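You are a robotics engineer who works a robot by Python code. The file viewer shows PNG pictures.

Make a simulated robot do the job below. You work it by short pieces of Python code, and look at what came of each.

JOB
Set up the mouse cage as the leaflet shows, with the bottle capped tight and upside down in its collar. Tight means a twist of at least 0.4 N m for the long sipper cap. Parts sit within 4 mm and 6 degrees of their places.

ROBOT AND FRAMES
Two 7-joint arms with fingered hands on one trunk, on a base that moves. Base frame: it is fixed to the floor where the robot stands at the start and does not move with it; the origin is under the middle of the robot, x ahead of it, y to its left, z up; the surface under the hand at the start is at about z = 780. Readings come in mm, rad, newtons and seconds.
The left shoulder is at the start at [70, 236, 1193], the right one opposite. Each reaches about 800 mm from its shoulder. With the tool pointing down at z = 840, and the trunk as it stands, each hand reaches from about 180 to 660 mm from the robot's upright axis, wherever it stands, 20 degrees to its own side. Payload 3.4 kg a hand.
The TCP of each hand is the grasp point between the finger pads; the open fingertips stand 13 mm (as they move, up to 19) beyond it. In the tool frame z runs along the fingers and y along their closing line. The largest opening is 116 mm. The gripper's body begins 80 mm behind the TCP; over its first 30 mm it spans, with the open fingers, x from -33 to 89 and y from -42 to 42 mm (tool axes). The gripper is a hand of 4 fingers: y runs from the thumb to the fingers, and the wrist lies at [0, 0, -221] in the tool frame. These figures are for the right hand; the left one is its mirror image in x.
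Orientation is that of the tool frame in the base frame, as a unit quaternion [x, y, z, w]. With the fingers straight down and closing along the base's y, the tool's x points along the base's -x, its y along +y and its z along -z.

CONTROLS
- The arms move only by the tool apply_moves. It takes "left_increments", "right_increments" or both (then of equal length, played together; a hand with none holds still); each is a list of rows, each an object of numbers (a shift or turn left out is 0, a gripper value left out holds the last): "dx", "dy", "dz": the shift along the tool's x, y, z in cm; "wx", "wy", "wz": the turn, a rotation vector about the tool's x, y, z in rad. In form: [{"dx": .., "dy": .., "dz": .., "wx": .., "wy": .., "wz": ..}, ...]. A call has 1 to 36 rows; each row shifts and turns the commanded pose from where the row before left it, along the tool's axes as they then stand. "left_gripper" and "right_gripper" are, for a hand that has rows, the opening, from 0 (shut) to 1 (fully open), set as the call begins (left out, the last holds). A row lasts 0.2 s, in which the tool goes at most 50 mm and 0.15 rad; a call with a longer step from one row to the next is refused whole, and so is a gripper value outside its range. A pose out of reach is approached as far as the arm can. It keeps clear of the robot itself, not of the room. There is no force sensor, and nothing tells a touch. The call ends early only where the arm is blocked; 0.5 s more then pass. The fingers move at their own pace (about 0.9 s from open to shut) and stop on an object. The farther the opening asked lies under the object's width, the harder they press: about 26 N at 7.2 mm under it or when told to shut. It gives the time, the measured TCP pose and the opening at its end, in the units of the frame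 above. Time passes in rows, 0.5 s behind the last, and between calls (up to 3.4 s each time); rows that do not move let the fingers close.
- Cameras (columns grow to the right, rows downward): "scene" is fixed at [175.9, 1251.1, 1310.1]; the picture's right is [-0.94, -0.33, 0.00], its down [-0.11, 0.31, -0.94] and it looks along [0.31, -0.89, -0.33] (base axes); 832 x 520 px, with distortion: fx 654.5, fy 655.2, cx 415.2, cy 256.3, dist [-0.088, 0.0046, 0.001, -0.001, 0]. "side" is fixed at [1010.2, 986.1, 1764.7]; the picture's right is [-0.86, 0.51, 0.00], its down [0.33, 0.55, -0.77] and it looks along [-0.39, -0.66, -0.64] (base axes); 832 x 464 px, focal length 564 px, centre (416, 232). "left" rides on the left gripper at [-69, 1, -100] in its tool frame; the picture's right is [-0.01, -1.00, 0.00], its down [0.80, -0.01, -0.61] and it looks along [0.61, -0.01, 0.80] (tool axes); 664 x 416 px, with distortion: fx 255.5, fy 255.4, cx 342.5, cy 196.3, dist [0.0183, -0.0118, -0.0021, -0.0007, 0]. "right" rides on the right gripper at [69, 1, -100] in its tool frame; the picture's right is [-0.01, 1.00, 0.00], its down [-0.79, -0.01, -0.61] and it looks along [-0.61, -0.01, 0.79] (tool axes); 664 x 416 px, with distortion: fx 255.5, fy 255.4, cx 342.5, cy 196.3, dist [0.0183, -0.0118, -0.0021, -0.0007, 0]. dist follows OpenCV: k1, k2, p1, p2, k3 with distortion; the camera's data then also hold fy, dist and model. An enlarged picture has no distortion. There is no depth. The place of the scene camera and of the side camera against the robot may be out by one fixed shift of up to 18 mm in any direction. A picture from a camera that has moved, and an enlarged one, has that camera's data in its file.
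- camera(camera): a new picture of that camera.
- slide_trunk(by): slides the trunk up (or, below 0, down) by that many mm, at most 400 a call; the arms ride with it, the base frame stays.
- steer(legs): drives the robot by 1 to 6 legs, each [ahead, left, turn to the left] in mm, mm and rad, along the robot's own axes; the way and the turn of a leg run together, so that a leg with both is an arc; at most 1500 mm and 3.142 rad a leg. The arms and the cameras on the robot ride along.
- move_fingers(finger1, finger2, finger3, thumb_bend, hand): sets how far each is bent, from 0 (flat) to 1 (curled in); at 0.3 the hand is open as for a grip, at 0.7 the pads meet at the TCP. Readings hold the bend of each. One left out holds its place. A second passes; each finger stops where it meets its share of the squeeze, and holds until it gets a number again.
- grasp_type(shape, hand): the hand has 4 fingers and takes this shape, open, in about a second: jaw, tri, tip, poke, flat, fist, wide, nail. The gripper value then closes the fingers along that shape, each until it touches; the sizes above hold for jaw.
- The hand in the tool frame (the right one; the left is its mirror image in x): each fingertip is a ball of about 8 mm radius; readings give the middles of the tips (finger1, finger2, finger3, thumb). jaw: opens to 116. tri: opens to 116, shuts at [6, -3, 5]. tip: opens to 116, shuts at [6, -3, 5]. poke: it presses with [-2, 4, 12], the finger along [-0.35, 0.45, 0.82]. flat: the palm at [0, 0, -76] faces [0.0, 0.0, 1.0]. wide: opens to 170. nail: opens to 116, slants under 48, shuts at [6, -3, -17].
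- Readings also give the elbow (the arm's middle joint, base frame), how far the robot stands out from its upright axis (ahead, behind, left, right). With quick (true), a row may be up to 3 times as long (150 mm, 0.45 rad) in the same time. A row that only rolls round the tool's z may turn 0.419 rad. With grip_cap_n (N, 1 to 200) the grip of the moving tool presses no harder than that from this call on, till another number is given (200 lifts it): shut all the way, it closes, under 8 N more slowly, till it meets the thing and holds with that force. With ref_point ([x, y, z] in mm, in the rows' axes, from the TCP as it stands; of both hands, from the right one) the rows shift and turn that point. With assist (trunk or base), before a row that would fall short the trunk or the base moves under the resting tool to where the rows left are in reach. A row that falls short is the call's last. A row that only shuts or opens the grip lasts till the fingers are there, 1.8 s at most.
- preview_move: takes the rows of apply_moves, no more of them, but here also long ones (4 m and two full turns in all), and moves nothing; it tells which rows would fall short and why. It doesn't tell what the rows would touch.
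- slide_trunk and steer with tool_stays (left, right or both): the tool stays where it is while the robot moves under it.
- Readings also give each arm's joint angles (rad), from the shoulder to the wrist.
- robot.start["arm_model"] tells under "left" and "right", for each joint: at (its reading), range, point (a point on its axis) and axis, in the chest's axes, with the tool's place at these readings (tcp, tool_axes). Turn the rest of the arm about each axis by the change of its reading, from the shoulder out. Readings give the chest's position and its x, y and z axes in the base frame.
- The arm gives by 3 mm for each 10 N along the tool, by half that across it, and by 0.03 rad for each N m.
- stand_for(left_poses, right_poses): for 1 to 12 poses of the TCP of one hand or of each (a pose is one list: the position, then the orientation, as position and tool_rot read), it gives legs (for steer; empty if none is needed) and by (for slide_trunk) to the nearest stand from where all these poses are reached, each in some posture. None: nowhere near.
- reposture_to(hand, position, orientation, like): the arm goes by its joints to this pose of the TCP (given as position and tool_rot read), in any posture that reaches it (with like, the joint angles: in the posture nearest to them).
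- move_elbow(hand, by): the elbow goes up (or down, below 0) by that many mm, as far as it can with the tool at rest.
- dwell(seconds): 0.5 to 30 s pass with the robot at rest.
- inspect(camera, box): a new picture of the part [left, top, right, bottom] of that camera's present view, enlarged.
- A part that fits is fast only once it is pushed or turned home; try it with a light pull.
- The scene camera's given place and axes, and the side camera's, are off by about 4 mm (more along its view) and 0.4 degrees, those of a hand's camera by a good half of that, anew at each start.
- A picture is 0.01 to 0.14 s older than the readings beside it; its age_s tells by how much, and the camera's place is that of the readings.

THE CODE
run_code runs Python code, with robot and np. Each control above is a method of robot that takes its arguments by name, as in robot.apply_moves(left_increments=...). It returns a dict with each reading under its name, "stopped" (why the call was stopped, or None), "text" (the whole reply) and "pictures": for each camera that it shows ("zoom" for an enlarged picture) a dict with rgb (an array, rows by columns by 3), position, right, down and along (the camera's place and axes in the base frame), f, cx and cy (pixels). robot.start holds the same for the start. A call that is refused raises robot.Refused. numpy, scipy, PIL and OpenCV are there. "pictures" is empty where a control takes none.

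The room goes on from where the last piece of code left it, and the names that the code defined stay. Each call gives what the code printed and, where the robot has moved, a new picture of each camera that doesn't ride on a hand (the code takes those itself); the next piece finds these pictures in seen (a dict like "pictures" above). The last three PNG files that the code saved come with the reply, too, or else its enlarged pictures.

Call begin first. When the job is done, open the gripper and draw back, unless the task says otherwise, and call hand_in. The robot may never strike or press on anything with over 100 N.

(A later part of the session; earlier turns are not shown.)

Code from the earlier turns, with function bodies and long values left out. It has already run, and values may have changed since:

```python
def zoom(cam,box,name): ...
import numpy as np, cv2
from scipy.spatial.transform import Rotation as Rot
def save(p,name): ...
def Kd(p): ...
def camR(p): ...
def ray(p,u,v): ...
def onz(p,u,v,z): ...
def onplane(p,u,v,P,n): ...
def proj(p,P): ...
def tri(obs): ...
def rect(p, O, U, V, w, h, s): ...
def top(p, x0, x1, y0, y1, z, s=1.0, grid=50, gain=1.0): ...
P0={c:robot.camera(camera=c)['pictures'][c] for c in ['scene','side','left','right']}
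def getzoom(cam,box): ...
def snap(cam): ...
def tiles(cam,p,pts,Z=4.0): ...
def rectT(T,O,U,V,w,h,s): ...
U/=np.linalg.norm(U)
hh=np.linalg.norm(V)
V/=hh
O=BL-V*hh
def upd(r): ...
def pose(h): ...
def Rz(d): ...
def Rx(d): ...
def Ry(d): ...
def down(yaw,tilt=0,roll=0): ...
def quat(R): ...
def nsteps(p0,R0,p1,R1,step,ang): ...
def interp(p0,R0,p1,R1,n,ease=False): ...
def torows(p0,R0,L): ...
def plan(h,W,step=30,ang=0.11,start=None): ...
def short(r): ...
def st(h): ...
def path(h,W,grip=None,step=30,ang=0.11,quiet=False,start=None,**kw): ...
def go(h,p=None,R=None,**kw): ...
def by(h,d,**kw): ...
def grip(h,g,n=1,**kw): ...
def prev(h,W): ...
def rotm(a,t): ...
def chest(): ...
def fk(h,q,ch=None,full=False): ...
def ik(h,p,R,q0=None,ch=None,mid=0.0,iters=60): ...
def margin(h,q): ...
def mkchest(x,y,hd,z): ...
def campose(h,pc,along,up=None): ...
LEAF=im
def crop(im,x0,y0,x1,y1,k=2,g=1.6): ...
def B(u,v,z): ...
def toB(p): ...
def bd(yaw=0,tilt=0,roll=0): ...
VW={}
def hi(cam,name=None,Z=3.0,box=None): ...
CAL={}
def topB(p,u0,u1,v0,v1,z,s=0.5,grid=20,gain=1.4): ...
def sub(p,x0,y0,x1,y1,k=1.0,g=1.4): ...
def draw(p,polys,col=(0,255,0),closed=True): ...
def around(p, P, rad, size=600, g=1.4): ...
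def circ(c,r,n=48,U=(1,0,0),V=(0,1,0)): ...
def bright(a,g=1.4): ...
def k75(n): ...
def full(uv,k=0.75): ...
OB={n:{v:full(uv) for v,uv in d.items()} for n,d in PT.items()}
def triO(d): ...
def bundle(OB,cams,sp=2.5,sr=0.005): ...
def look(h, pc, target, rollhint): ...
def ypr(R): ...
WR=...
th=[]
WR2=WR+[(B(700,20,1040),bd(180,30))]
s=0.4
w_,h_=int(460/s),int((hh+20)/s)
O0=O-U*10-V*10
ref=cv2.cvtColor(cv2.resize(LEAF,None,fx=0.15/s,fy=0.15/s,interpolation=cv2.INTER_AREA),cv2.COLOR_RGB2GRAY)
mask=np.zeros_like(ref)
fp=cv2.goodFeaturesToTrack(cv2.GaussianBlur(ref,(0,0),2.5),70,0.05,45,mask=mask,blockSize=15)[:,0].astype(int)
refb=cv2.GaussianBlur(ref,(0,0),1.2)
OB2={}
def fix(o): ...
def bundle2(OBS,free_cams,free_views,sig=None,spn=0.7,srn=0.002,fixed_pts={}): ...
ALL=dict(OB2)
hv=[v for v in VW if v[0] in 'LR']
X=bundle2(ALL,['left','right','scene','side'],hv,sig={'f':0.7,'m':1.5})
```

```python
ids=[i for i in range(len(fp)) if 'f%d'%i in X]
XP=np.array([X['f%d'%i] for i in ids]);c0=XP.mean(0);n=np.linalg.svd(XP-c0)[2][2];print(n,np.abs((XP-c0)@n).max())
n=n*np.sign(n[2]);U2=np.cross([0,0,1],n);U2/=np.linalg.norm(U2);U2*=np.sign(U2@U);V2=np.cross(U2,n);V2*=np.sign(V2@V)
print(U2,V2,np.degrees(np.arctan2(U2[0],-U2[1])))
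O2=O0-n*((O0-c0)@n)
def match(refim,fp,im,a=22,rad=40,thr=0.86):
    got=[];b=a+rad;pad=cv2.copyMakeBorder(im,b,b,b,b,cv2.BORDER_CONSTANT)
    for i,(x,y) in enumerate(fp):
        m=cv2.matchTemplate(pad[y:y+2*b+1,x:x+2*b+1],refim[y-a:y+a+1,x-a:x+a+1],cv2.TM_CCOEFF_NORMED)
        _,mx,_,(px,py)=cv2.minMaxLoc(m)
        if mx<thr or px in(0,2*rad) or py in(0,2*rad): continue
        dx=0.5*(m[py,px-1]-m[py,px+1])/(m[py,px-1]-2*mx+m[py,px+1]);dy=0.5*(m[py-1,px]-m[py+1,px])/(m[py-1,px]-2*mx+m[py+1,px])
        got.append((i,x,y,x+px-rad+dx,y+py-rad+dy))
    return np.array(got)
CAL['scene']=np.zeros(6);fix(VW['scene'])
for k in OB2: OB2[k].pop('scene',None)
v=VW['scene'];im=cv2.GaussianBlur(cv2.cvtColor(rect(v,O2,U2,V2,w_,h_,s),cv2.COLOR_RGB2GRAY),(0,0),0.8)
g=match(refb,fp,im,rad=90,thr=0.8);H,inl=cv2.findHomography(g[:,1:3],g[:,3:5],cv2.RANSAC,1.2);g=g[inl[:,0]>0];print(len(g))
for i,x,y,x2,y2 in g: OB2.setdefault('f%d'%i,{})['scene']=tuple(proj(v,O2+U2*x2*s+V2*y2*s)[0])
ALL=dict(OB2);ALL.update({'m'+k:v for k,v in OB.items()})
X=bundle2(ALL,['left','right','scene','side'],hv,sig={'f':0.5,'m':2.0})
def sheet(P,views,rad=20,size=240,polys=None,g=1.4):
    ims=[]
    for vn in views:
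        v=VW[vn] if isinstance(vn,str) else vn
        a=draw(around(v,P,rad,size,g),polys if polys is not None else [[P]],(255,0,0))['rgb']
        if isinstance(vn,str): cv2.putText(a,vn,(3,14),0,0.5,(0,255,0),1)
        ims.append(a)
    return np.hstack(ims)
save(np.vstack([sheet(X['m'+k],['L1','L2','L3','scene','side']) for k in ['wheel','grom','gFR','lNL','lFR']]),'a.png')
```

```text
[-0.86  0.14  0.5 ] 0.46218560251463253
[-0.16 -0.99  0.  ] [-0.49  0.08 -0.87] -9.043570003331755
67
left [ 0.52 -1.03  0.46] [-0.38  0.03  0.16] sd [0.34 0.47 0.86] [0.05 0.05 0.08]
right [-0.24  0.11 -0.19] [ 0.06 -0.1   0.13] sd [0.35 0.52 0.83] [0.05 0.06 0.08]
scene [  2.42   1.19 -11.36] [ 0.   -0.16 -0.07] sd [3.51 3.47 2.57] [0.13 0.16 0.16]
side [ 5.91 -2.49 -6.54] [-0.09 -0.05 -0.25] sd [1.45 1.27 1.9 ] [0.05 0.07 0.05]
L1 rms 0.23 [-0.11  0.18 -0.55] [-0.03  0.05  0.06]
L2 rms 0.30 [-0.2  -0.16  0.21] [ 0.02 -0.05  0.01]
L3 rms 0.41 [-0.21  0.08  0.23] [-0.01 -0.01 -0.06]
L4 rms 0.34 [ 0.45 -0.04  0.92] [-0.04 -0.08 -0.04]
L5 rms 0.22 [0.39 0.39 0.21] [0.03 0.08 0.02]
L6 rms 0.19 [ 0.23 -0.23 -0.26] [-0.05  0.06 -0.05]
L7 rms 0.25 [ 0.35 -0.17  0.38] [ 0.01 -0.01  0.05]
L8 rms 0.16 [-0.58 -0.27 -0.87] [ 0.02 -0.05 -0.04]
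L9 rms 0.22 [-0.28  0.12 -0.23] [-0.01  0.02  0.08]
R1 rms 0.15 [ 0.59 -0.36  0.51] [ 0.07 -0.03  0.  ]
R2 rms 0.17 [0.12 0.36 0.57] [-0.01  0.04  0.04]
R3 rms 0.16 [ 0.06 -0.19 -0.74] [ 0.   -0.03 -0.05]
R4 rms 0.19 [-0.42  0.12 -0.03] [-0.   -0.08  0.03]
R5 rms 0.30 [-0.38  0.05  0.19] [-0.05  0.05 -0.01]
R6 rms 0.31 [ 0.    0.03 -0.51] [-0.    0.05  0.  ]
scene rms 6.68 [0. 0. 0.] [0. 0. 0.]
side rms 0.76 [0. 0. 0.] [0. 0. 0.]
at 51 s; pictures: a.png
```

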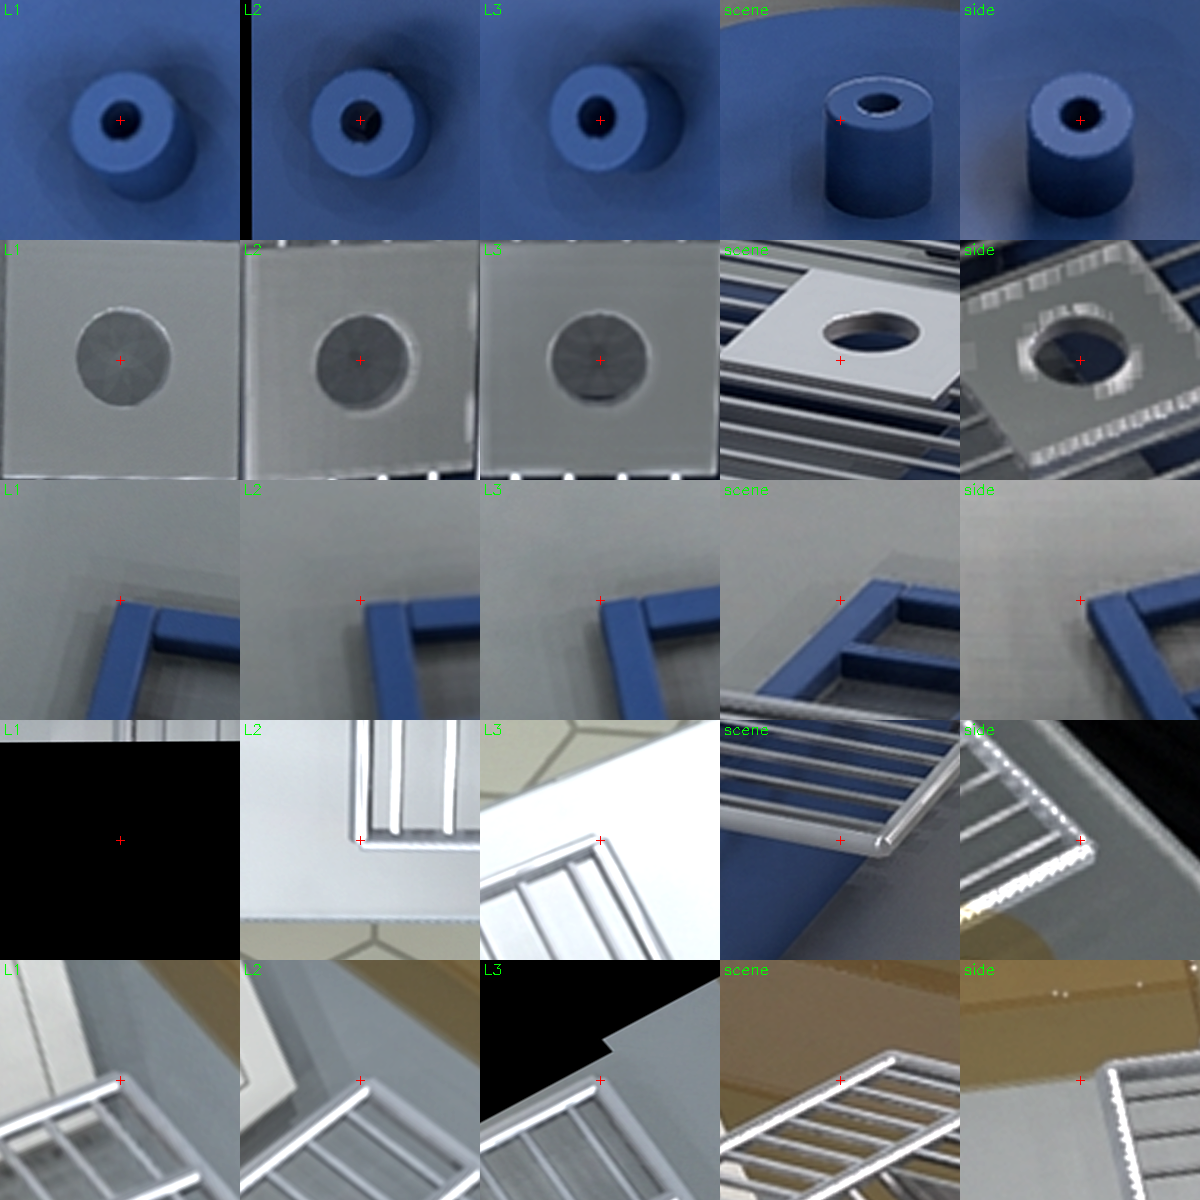

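```python
src=open('lib6.py').read()
src=src.replace("r=r/(1+(r*r).sum(1,keepdims=True)/9)**0.25","WT['r']=r;r=r*WT['w']").replace("    def unpack(x):","    WT={'w':1.0}\n    def unpack(x):").replace("        r0=res(x);J=","        res(x);WT['w']=1/(1+(WT['r']**2).sum(1,keepdims=True)/9)**0.25;r0=res(x);J=").replace("range(12)","range(25)")
src+='''
def pick(v,P,rad,size,px,py):
    # pixel (px,py) of the around() picture -> pixel in view v
    a=around(v,P,rad,4);a['f']*=size/4;a['cx']=a['cy']=size/2
    o,r=ray(a,px,py);return tuple(proj(v,o+r*300)[0])
'''
open('lib6.py','w').write(src);exec(src)
pk={'wheel':[(120,120),(361,121),(597,117),(879,103),(1080,115)],
'grom':[(124,358),(365,362),(600,359),(871,332),(1081,352)],
'gFR':[(119,602),(365,603),(600,601),(876,582),(1087,599)],
'lNL':[None,(359,841),(597,842),(882,846),(1086,852)],
'lFR':[(116,1083),(366,1088),(596,1086),(891,1059),(1110,1070)]}
OB3={}
for j,(k,L) in enumerate(pk.items()):
    OB3['p'+k]={vn:pick(VW[vn],X['m'+k],20,240,L[i][0]-240*i,L[i][1]-240*j) for i,vn in enumerate(['L1','L2','L3','scene','side']) if L[i]}
ALL=dict(OB2);ALL.update({'m'+k:v for k,v in OB.items() if k not in pk});ALL.update(OB3)
X=bundle2(ALL,['left','right','scene','side'],hv,sig={'f':0.4,'m':2.5,'p':0.8})
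for k in X:
    if k[0]!='f':print(k,toB(X[k]),triO(ALL[k])[1])
```

```text
left [ 0.61 -1.04  0.82] [-0.39  0.02  0.17] sd [0.32 0.45 0.82] [0.05 0.05 0.07]
right [-0.23  0.04  0.01] [ 0.06 -0.11  0.15] sd [0.34 0.51 0.81] [0.05 0.06 0.08]
scene [  0.61   4.35 -14.27] [ 0.06 -0.35  0.04] sd [1.47 1.23 1.87] [0.05 0.06 0.05]
side [ 5.42 -2.53 -6.14] [-0.1  -0.04 -0.24] sd [1.33 1.15 1.79] [0.05 0.06 0.05]
L1 rms 0.24 [-0.09  0.24 -0.63] [-0.04  0.04  0.06]
L2 rms 0.32 [-0.19 -0.14  0.1 ] [ 0.04 -0.03  0.  ]
L3 rms 0.37 [-0.11  0.13  0.95] [-0.06 -0.02 -0.07]
L4 rms 0.24 [ 0.45 -0.12  0.81] [-0.03 -0.07 -0.04]
L5 rms 0.27 [0.44 0.32 0.1 ] [0.04 0.09 0.02]
L6 rms 0.25 [ 0.25 -0.24 -0.32] [-0.05  0.06 -0.05]
L7 rms 0.31 [ 0.31 -0.16  0.33] [ 0.01 -0.02  0.05]
L8 rms 0.21 [-0.65 -0.29 -0.99] [ 0.03 -0.06 -0.04]
L9 rms 0.27 [-0.37  0.18 -0.29] [-0.    0.02  0.08]
R1 rms 0.18 [ 0.69 -0.34  0.55] [ 0.07 -0.04  0.  ]
R2 rms 0.22 [0.08 0.4  0.6 ] [-0.01  0.03  0.04]
R3 rms 0.20 [ 0.08 -0.18 -0.75] [ 0.01 -0.04 -0.05]
R4 rms 0.24 [-0.45  0.09 -0.04] [ 0.   -0.08  0.03]
R5 rms 0.30 [-0.38 -0.01  0.21] [-0.05  0.05 -0.01]
R6 rms 0.38 [-0.04  0.05 -0.57] [-0.01  0.06  0.01]
scene rms 0.28 [0. 0. 0.] [0. 0. 0.]
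side rms 0.31 [0. 0. 0.] [0. 0. 0.]
mgNL [338.4  172.76 781.66] [0.51 0.78 0.91]
mgFL [437.96 169.98 779.55] [0.48 1.07 0.77]
mgNR [336.57  54.25 784.22] [0.66 0.66]
mlFL [686.28 410.92 829.37] [0.63 0.63]
mlNR [309.72 212.47 828.29] [0.5 0.5]
mb1L [449.88 413.61 831.45] [0.45 0.51 0.54]
mb1R [446.72 213.02 830.79] [0.55 0.52 0.98]
mb2L [519.85 412.12 832.1 ] [0.34 0.25 0.38]
mb2R [517.03 211.85 830.97] [0.5  0.34 0.56]
mscrL [429.79 406.24 785.4 ] [0.5  0.17 0.41]
pwheel [509.46 498.46 798.81] [0.13 0.09 0.09 0.2  0.11]
pgrom [388.33 314.48 832.45] [0.05 0.23 0.19 0.07 0.35]
pgFR [435.9   50.29 782.55] [0.21 0.22 0.14 0.16 0.15]
plNL [314.5  416.21 830.92] [0.15 0.26 0.25 0.54]
plFR [681.94 210.45 831.77] [0.21 0.08 0.16 0.23 0.28]
at 51 s; pictures: none, as the robot has not moved
```

```python
def short(r):
    t=r.get('text','')
    ex=[l for l in t.split('\n') if not any(l.startswith(k) for k in ('time','left_','right_','trunk travel','robot x','stands out','chest ','left joints allow','right joints allow'))]
    if ex: print('  >>',' | '.join(ex)[:600])
for n,(p,R) in zip(['R7','R8','R9'],[(B(740,-260,1050),bd(180,35)),(B(600,-400,1070),bd(180,30)),(B(430,-260,1010),bd(180,25))]):
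    r=go('right',p,R,step=35)
    if r['stopped']: break
    v=hi('right',n); save(sub(v,0,0,1992,1060,0.75),n+'.png')
```

```text
err [ 1.26 -0.58  0.3 ] [ 0.04 -0.13  0.34] right p [ 694.7 -367.1 1050.3] ypr [171.8   35.12  -0.07] gap 167.4 q [ 1.69  0.83 -1.91  1.2  -1.77  0.84 -0.92] bend [0.0, 0.0, 0.0, 0.03] chestz 1274.4
err [-0.99  2.29 -2.6 ] [ 0.05 -0.11 -0.15] right p [ 533.3 -482.  1067.4] ypr [171.31  30.1   -0.08] gap 167.4 q [ 1.82  1.49 -1.87  1.72 -1.78  1.03 -1.13] bend [0.0, 0.0, 0.0, 0.03] chestz 1274.5
err [-0.65 -1.4   1.5 ] [-0.18 -0.02 -0.24] right p [ 386.2 -322.1 1011.5] ypr [171.34  25.05   0.19] gap 167.4 q [ 1.66  1.67 -1.91  2.49 -2.17  1.2  -0.48] bend [0.0, 0.0, 0.0, 0.03] chestz 1271.3
at 58 s; pictures: scene, side, R7.png, R8.png, R9.png
```

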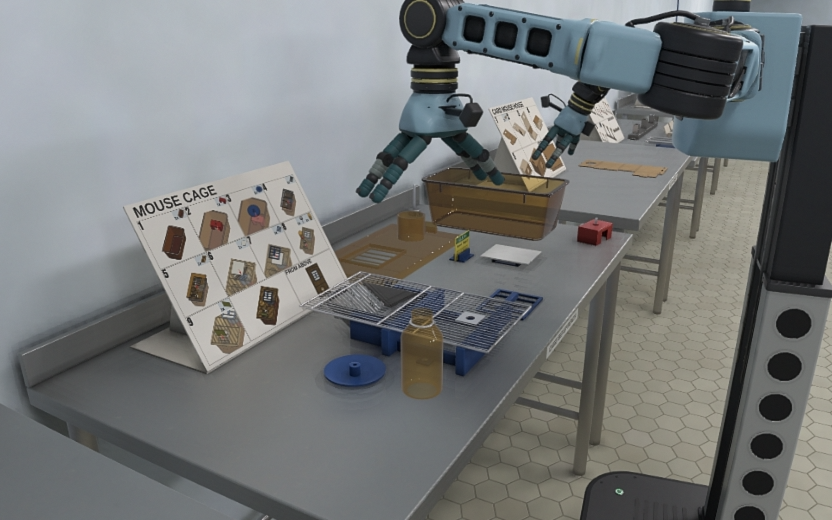

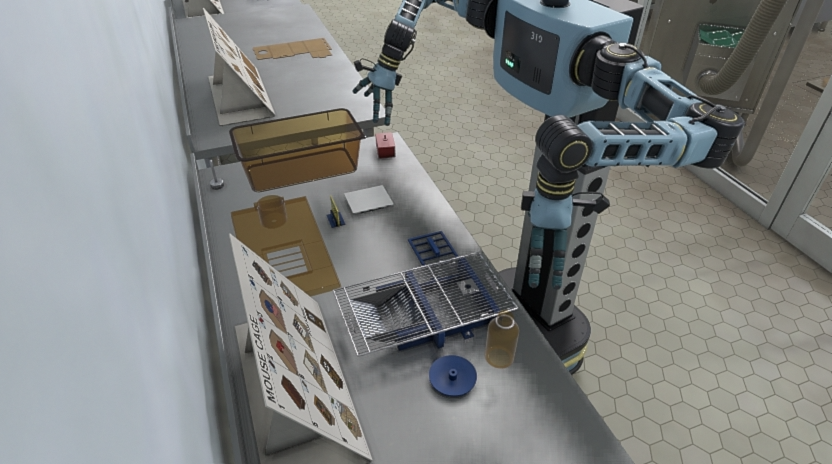

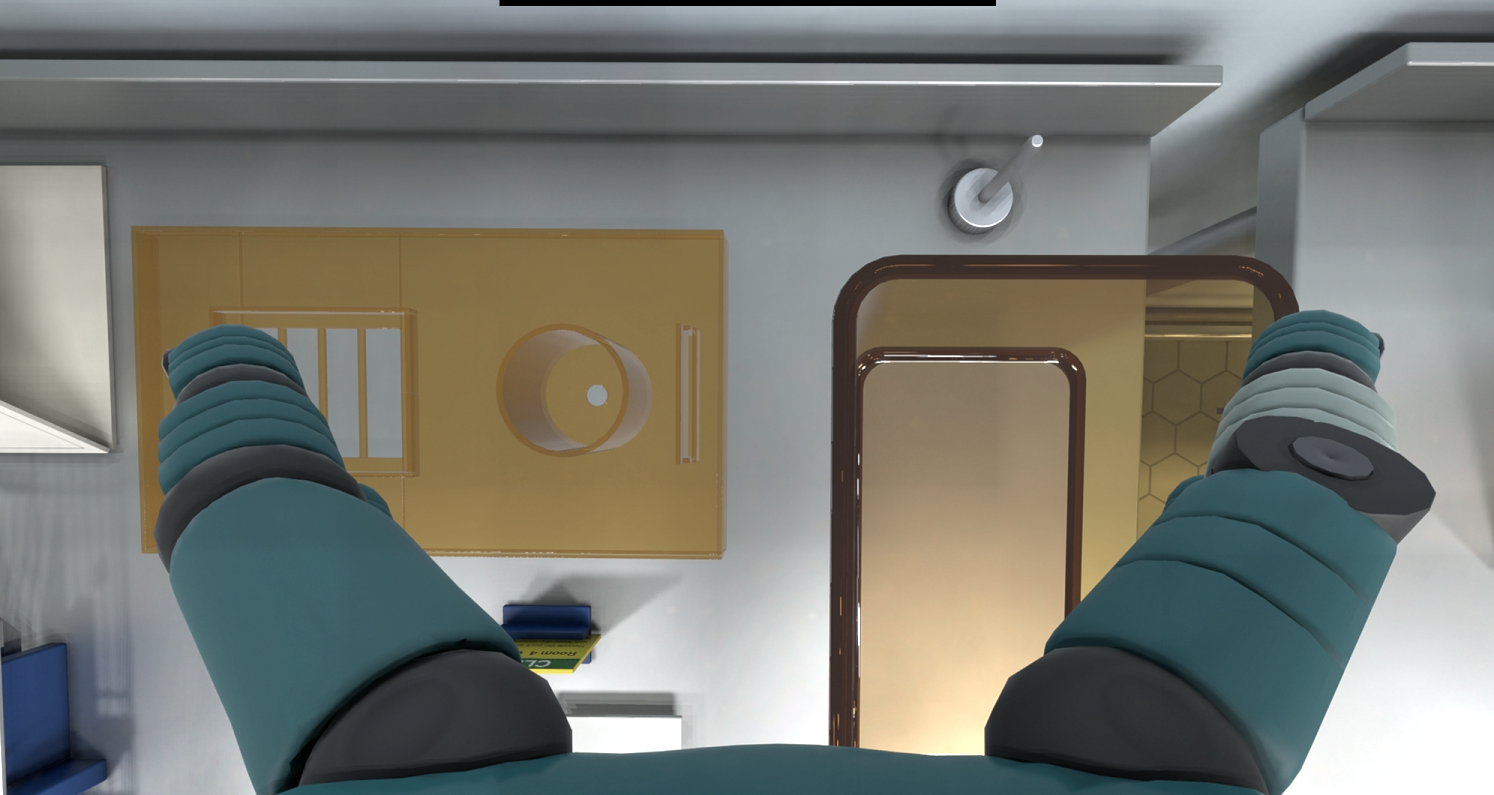

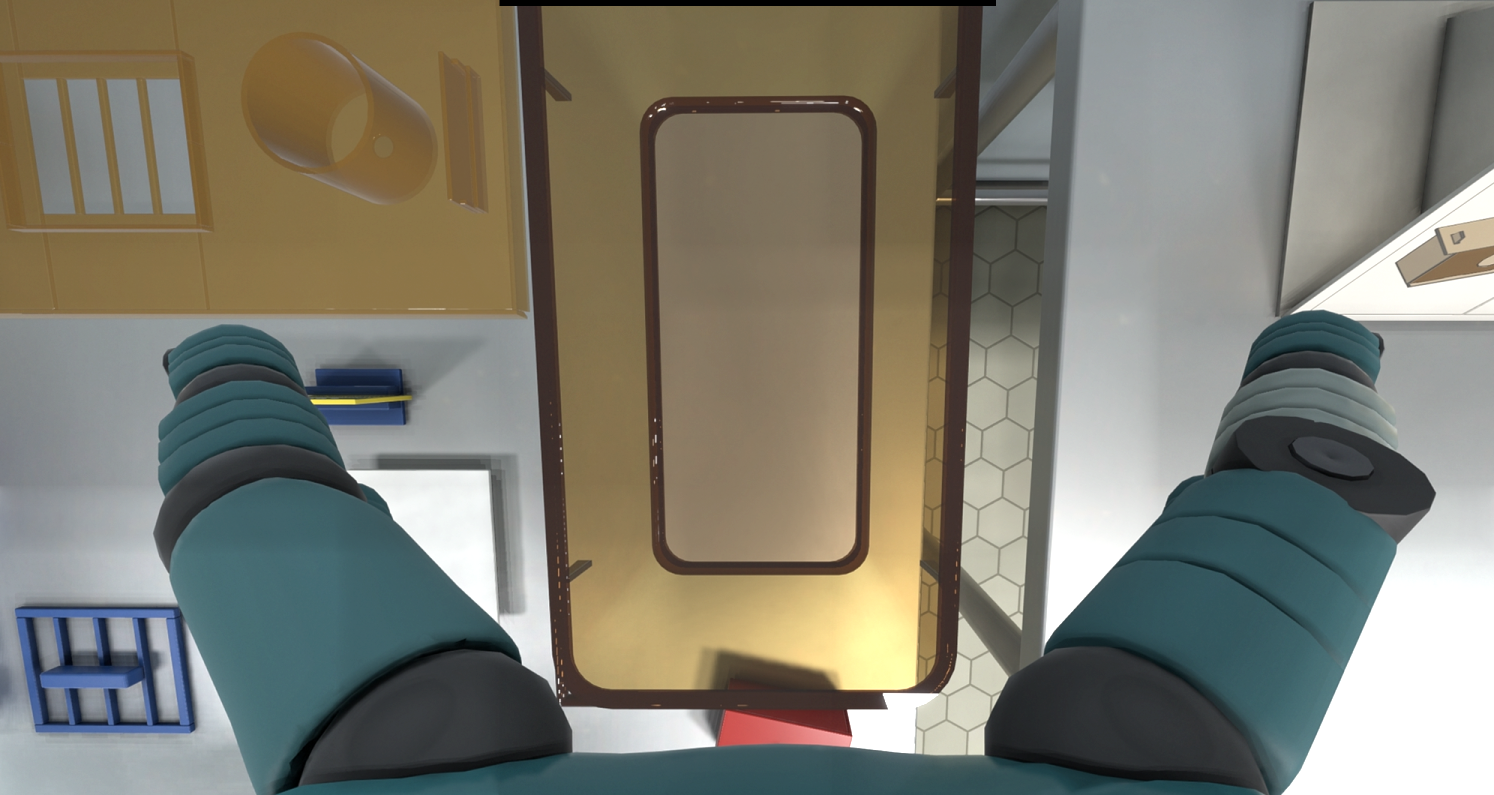

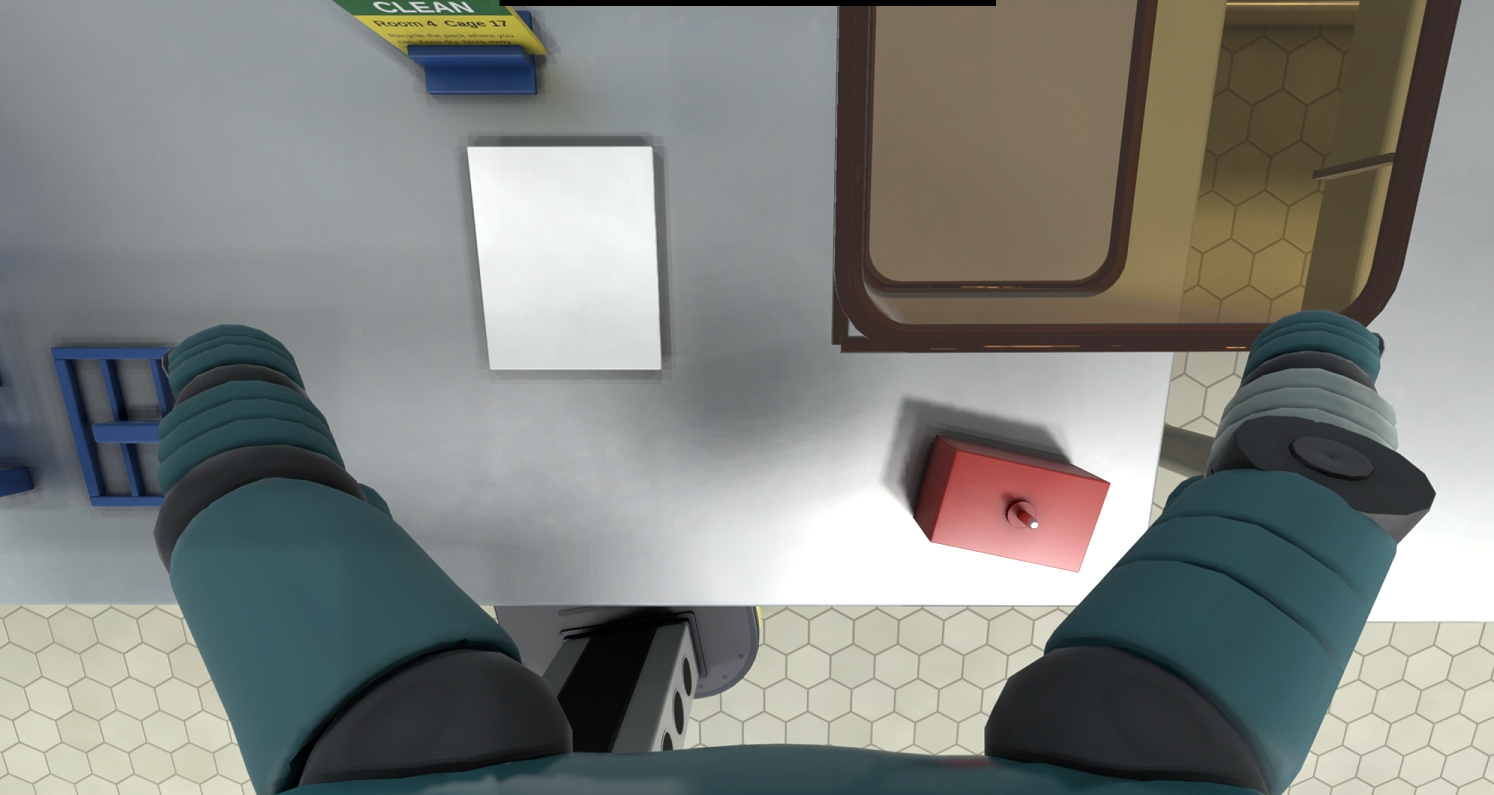

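```python
def o75(n,u,v): return (VW[n],*full((u,v)))
def oraw(cam,u,v):
    # pixel of the plain fixed picture -> observation in the calibrated view
    o,r=ray(P0[cam],u,v);c=r@camR(P0[cam]);w=VW[cam]
    return (w,w['f']*c[0]/c[2]+w['cx'],w['f']*c[1]/c[2]+w['cy'])
G={}
def T_(k,obs):
    X_,e=tri(obs);G[k]=X_;print(k,toB(X_),e)
T_('pin',[o75('R9',1034,524),oraw('scene',595,218)])
T_('hNL',[o75('R9',931,541),oraw('scene',598,232)])
T_('tubNL',[o75('R9',841,351),o75('R8',563,707)])
T_('fFR',[o75('R9',652,147),o75('R8',489,470),o75('R7',681,717)])
T_('tip',[o75('R7',1037,141),oraw('scene',414.5,184.5)])
T_('hole',[o75('R7',597,395),o75('R8',383,146)])
save(np.vstack([sheet(G[k],vs,rad=r_,size=300) for k,vs,r_ in [('pin',['R9','R9','scene','side'],60),('tubNL',['R8','R9','scene','side'],30),('fFR',['R8','R9','scene','side'],30),('tip',['R7','R6','scene','side'],30)]]),'a.png')
```

```text
pin [ 340.52 -399.25  839.29] [1. 1.]
hNL [ 320.72 -351.95  816.  ] [0.34 0.34]
tubNL [ 436.68 -287.56  909.8 ] [0.45 0.45]
fFR [ 541.17 -197.19  790.44] [0.44 1.09 0.98]
tip [ 880.27 -396.33  870.54] [1.05 1.05]
hole [ 758.03 -144.05  789.45] [0.56 0.56]
at 58 s; pictures: a.png
```

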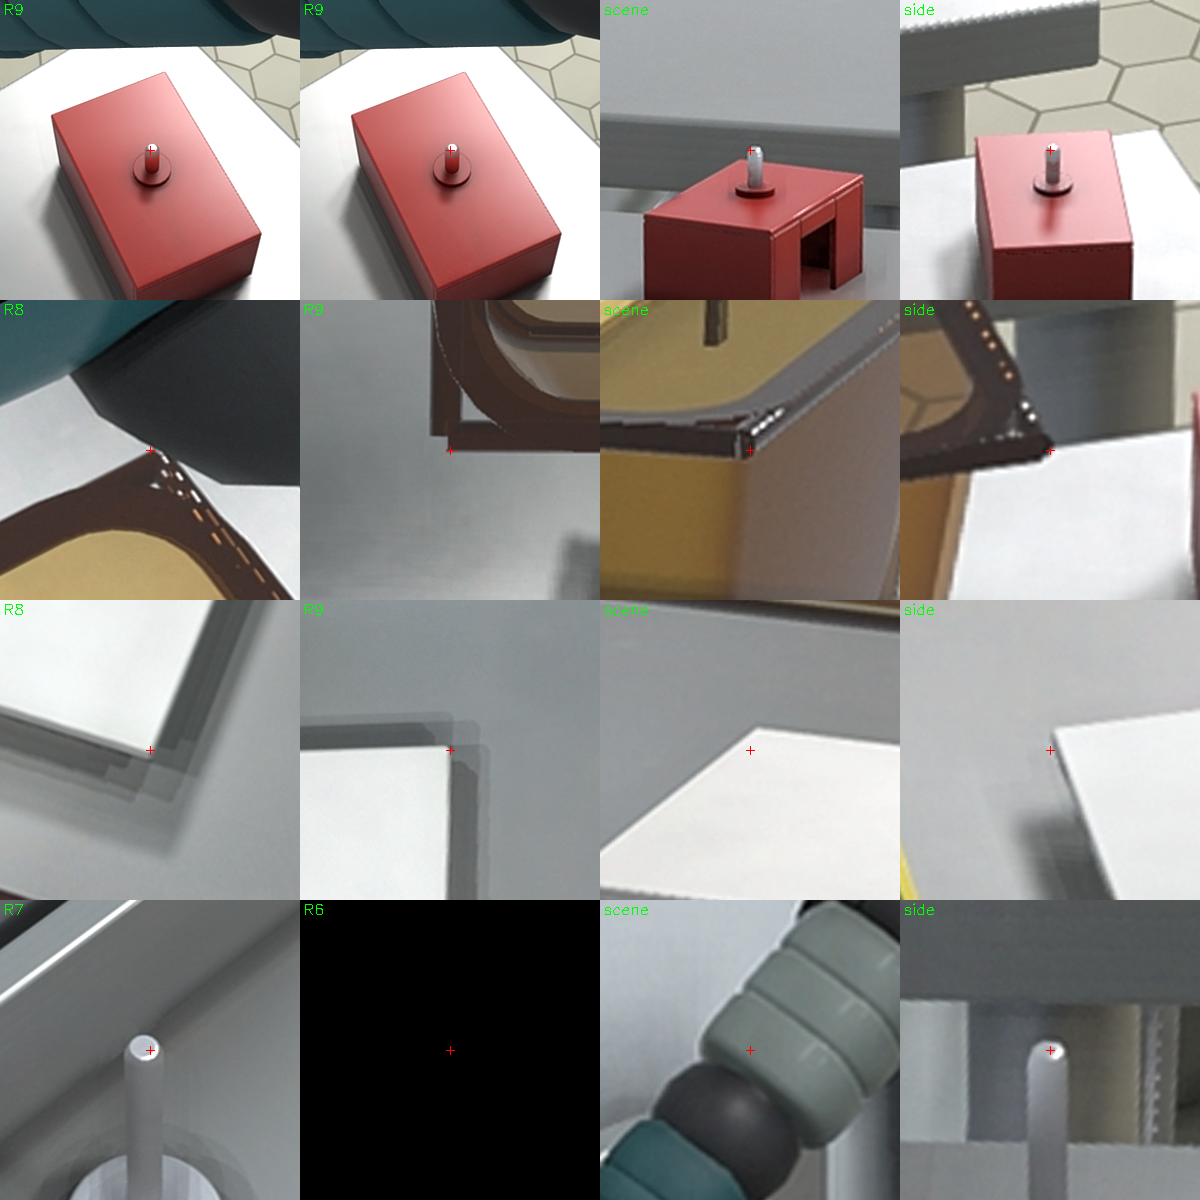

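```python
def trip(P,rad,size,views,pts,row=0):
    obs=[]
    for i,(vn,q) in enumerate(zip(views,pts)):
        if q is None: continue
        v=VW[vn] if isinstance(vn,str) else vn
        obs.append((v,*pick(v,P,rad,size,q[0]-size*i,q[1]-size*row)))
    X_,e=tri(obs);return X_,e
vs=['R9','R9','scene','side'];Pp=G['pin'].copy()
for k,pts in dict(hFL=[(134,287),None,(644,216),(993,248)],hNL=[(261,234),None,(773,231),(1132,243)],hNR=[(165,72),None,(863,176),(1110,131)],hFR=[(52,116),None,(739,160),(975,132)],pin=[(152,148),None,(755,148),(1053,146)]).items():
    G[k],e=trip(Pp,60,300,vs,pts);print(k,toB(G[k]),e)
G['fFR'],e=trip(G['fFR'],30,300,['R8','R9','scene','side'],[(151,753),(449,746),(757,728),(1054,731)],2);print(toB(G['fFR']),e)
G['tip'],e=trip(G['tip'],30,300,['R7','R6','scene','side'],[(143,1047),None,None,(1047,1049)],3);print(toB(G['tip']),e)
hi('scene','scene2',Z=6,box=[280,150,640,410]); hi('side','side2',Z=6,box=[200,100,540,410])
save(np.hstack([topB(VW[n],410,830,-520,-260,914,0.6,20) for n in ['R7','R8','R9','side2']]),'a.png')
save(np.hstack([topB(VW[n],410,830,-520,-260,780,0.6,20) for n in ['R7','R8','R9','side2']]),'b.png')
c=B(620,-390,840)
save(np.vstack([around(VW['scene2'],c,240,1400)['rgb'][420:980],around(VW['side2'],c,240,1400)['rgb'][330:1080]]),'c.png')
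```

```text
hFL [ 376.16 -363.85  819.98] [0.71 0.45 0.6 ]
hNL [ 322.14 -350.27  820.34] [1.01 1.32 0.57]
hNR [ 301.96 -436.67  820.37] [0.63 0.49 0.34]
hFR [ 356.09 -448.55  821.78] [0.92 0.97 1.63]
pin [ 339.05 -399.55  840.18] [0.67 0.5  0.46]
[ 540.87 -198.61  794.16] [1.57 0.91 0.78 0.83]
[ 881.03 -395.24  871.56] [0.23 0.23]
at 58 s; pictures: a.png, b.png, c.png
```

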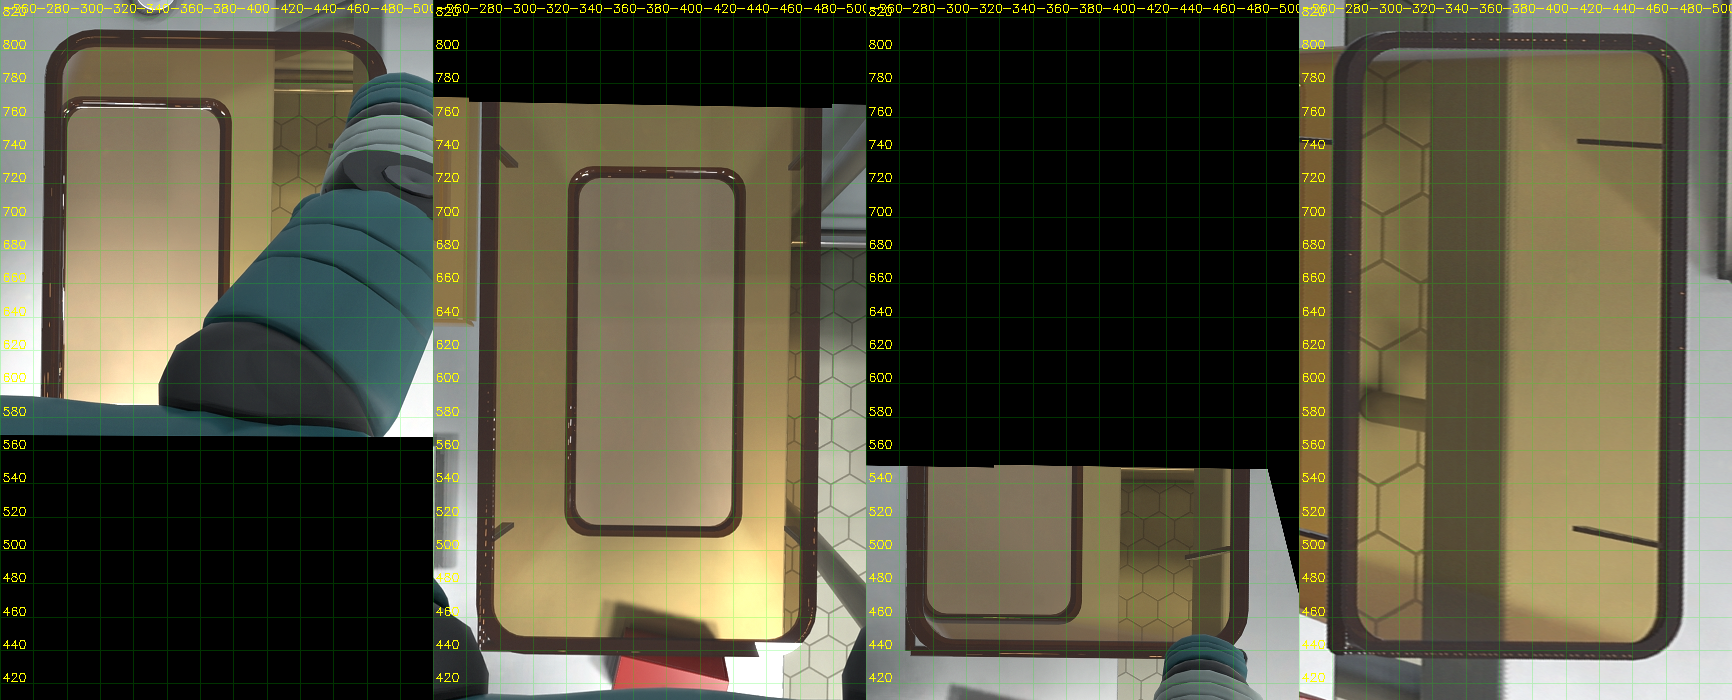

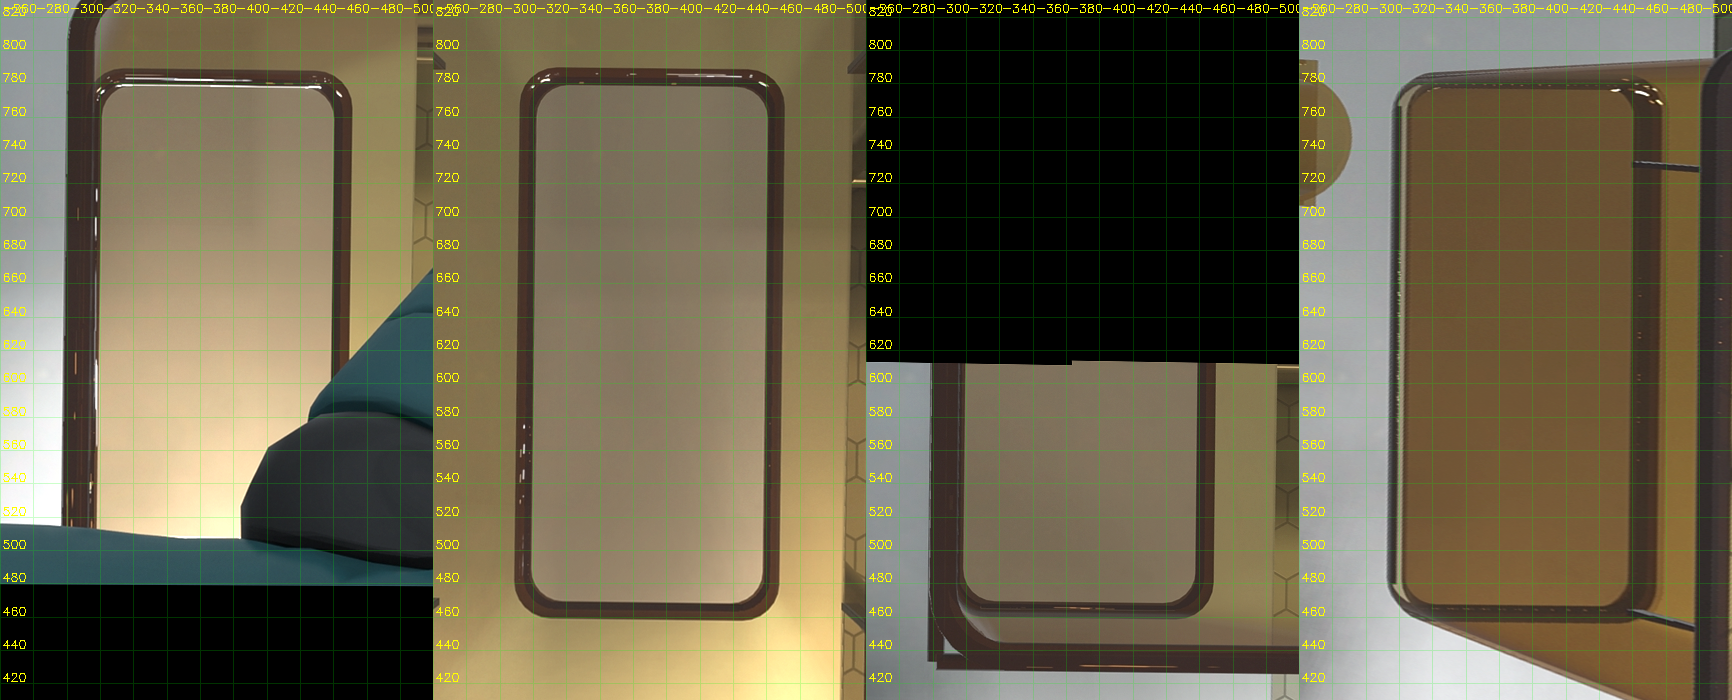

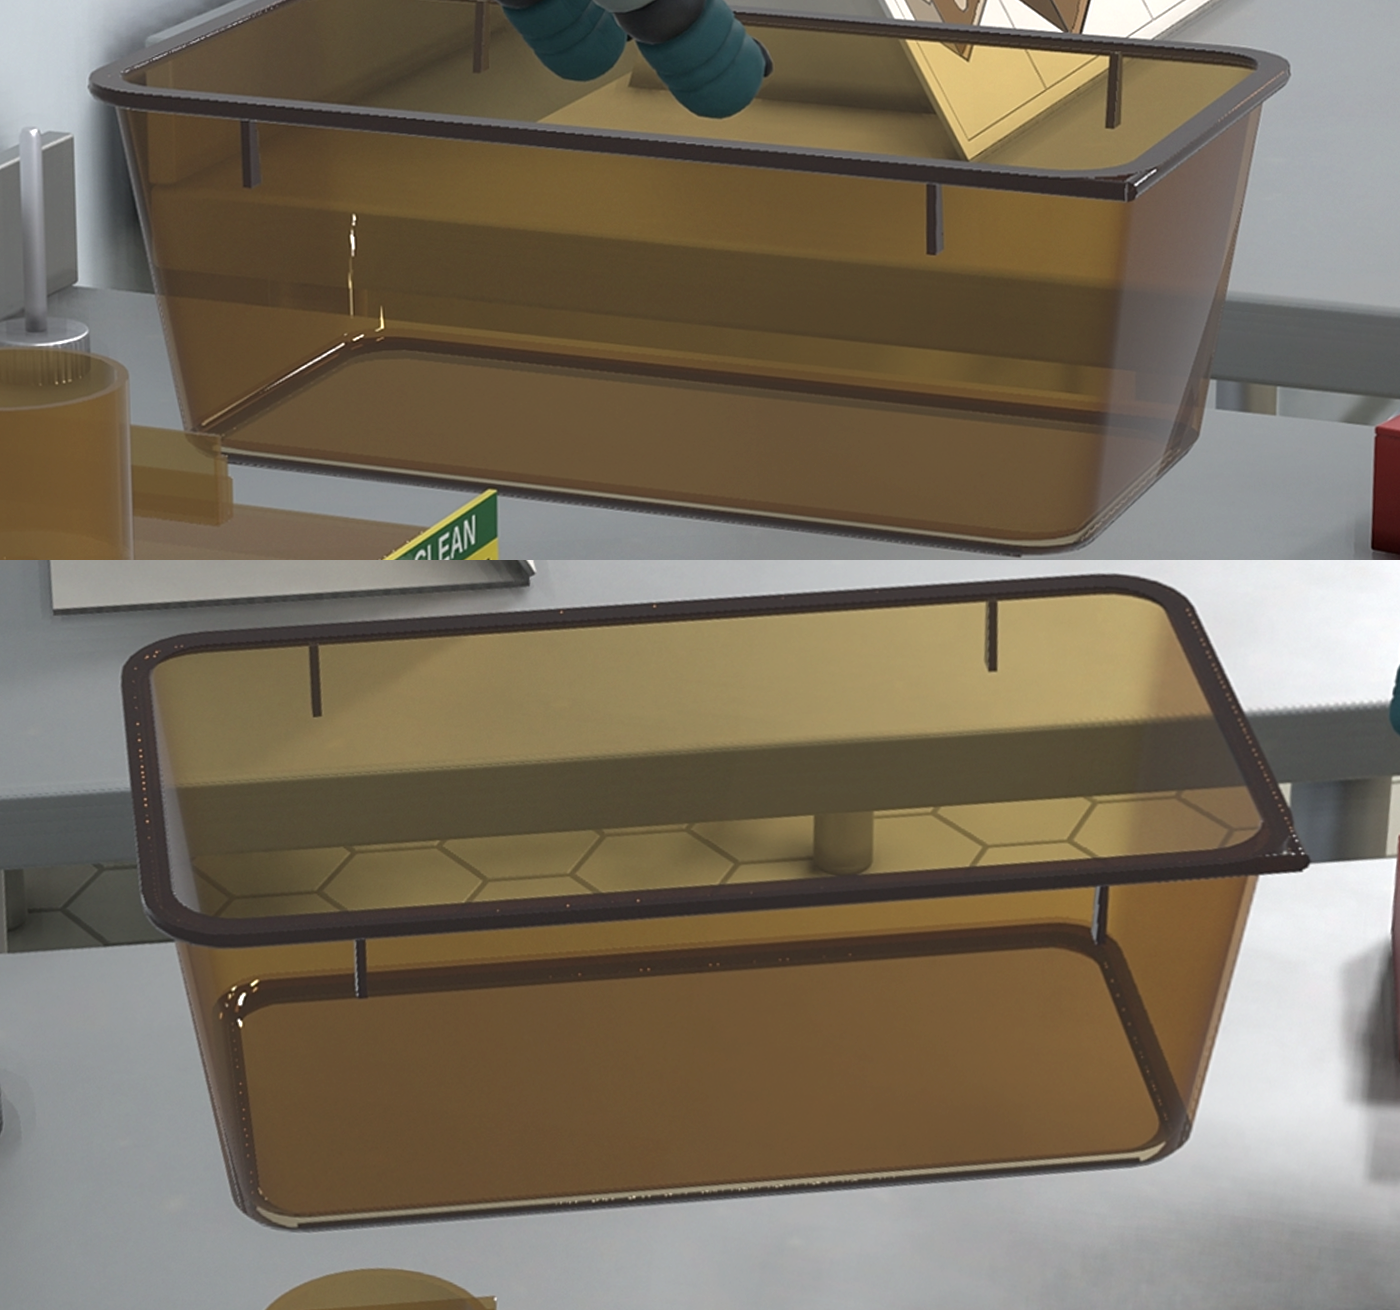

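```python
tubc=B(623.5,-390,914)
TH=-9.05;RB=Rz(TH);print('tub',toB(tubc))
save(np.vstack([topB(VW[n],630,880,-240,200,790,0.3,10,1.5) for n in ['R6','R7']]),'a.png')
save(np.hstack([topB(VW[n],290,700,200,440,831.5,0.35,10,1.3) for n in ['L3','L2']]),'b.png')
c=B(500,320,810)
save(np.vstack([around(VW['scene2'],c,230,1600,1.6)['rgb'][560:1160],around(VW['side2'],c,230,1600,1.5)['rgb'][330:1200]]),'c.png')
```

```text
tub [ 627.21 -384.    914.  ]
at 58 s; pictures: a.png, b.png, c.png
```

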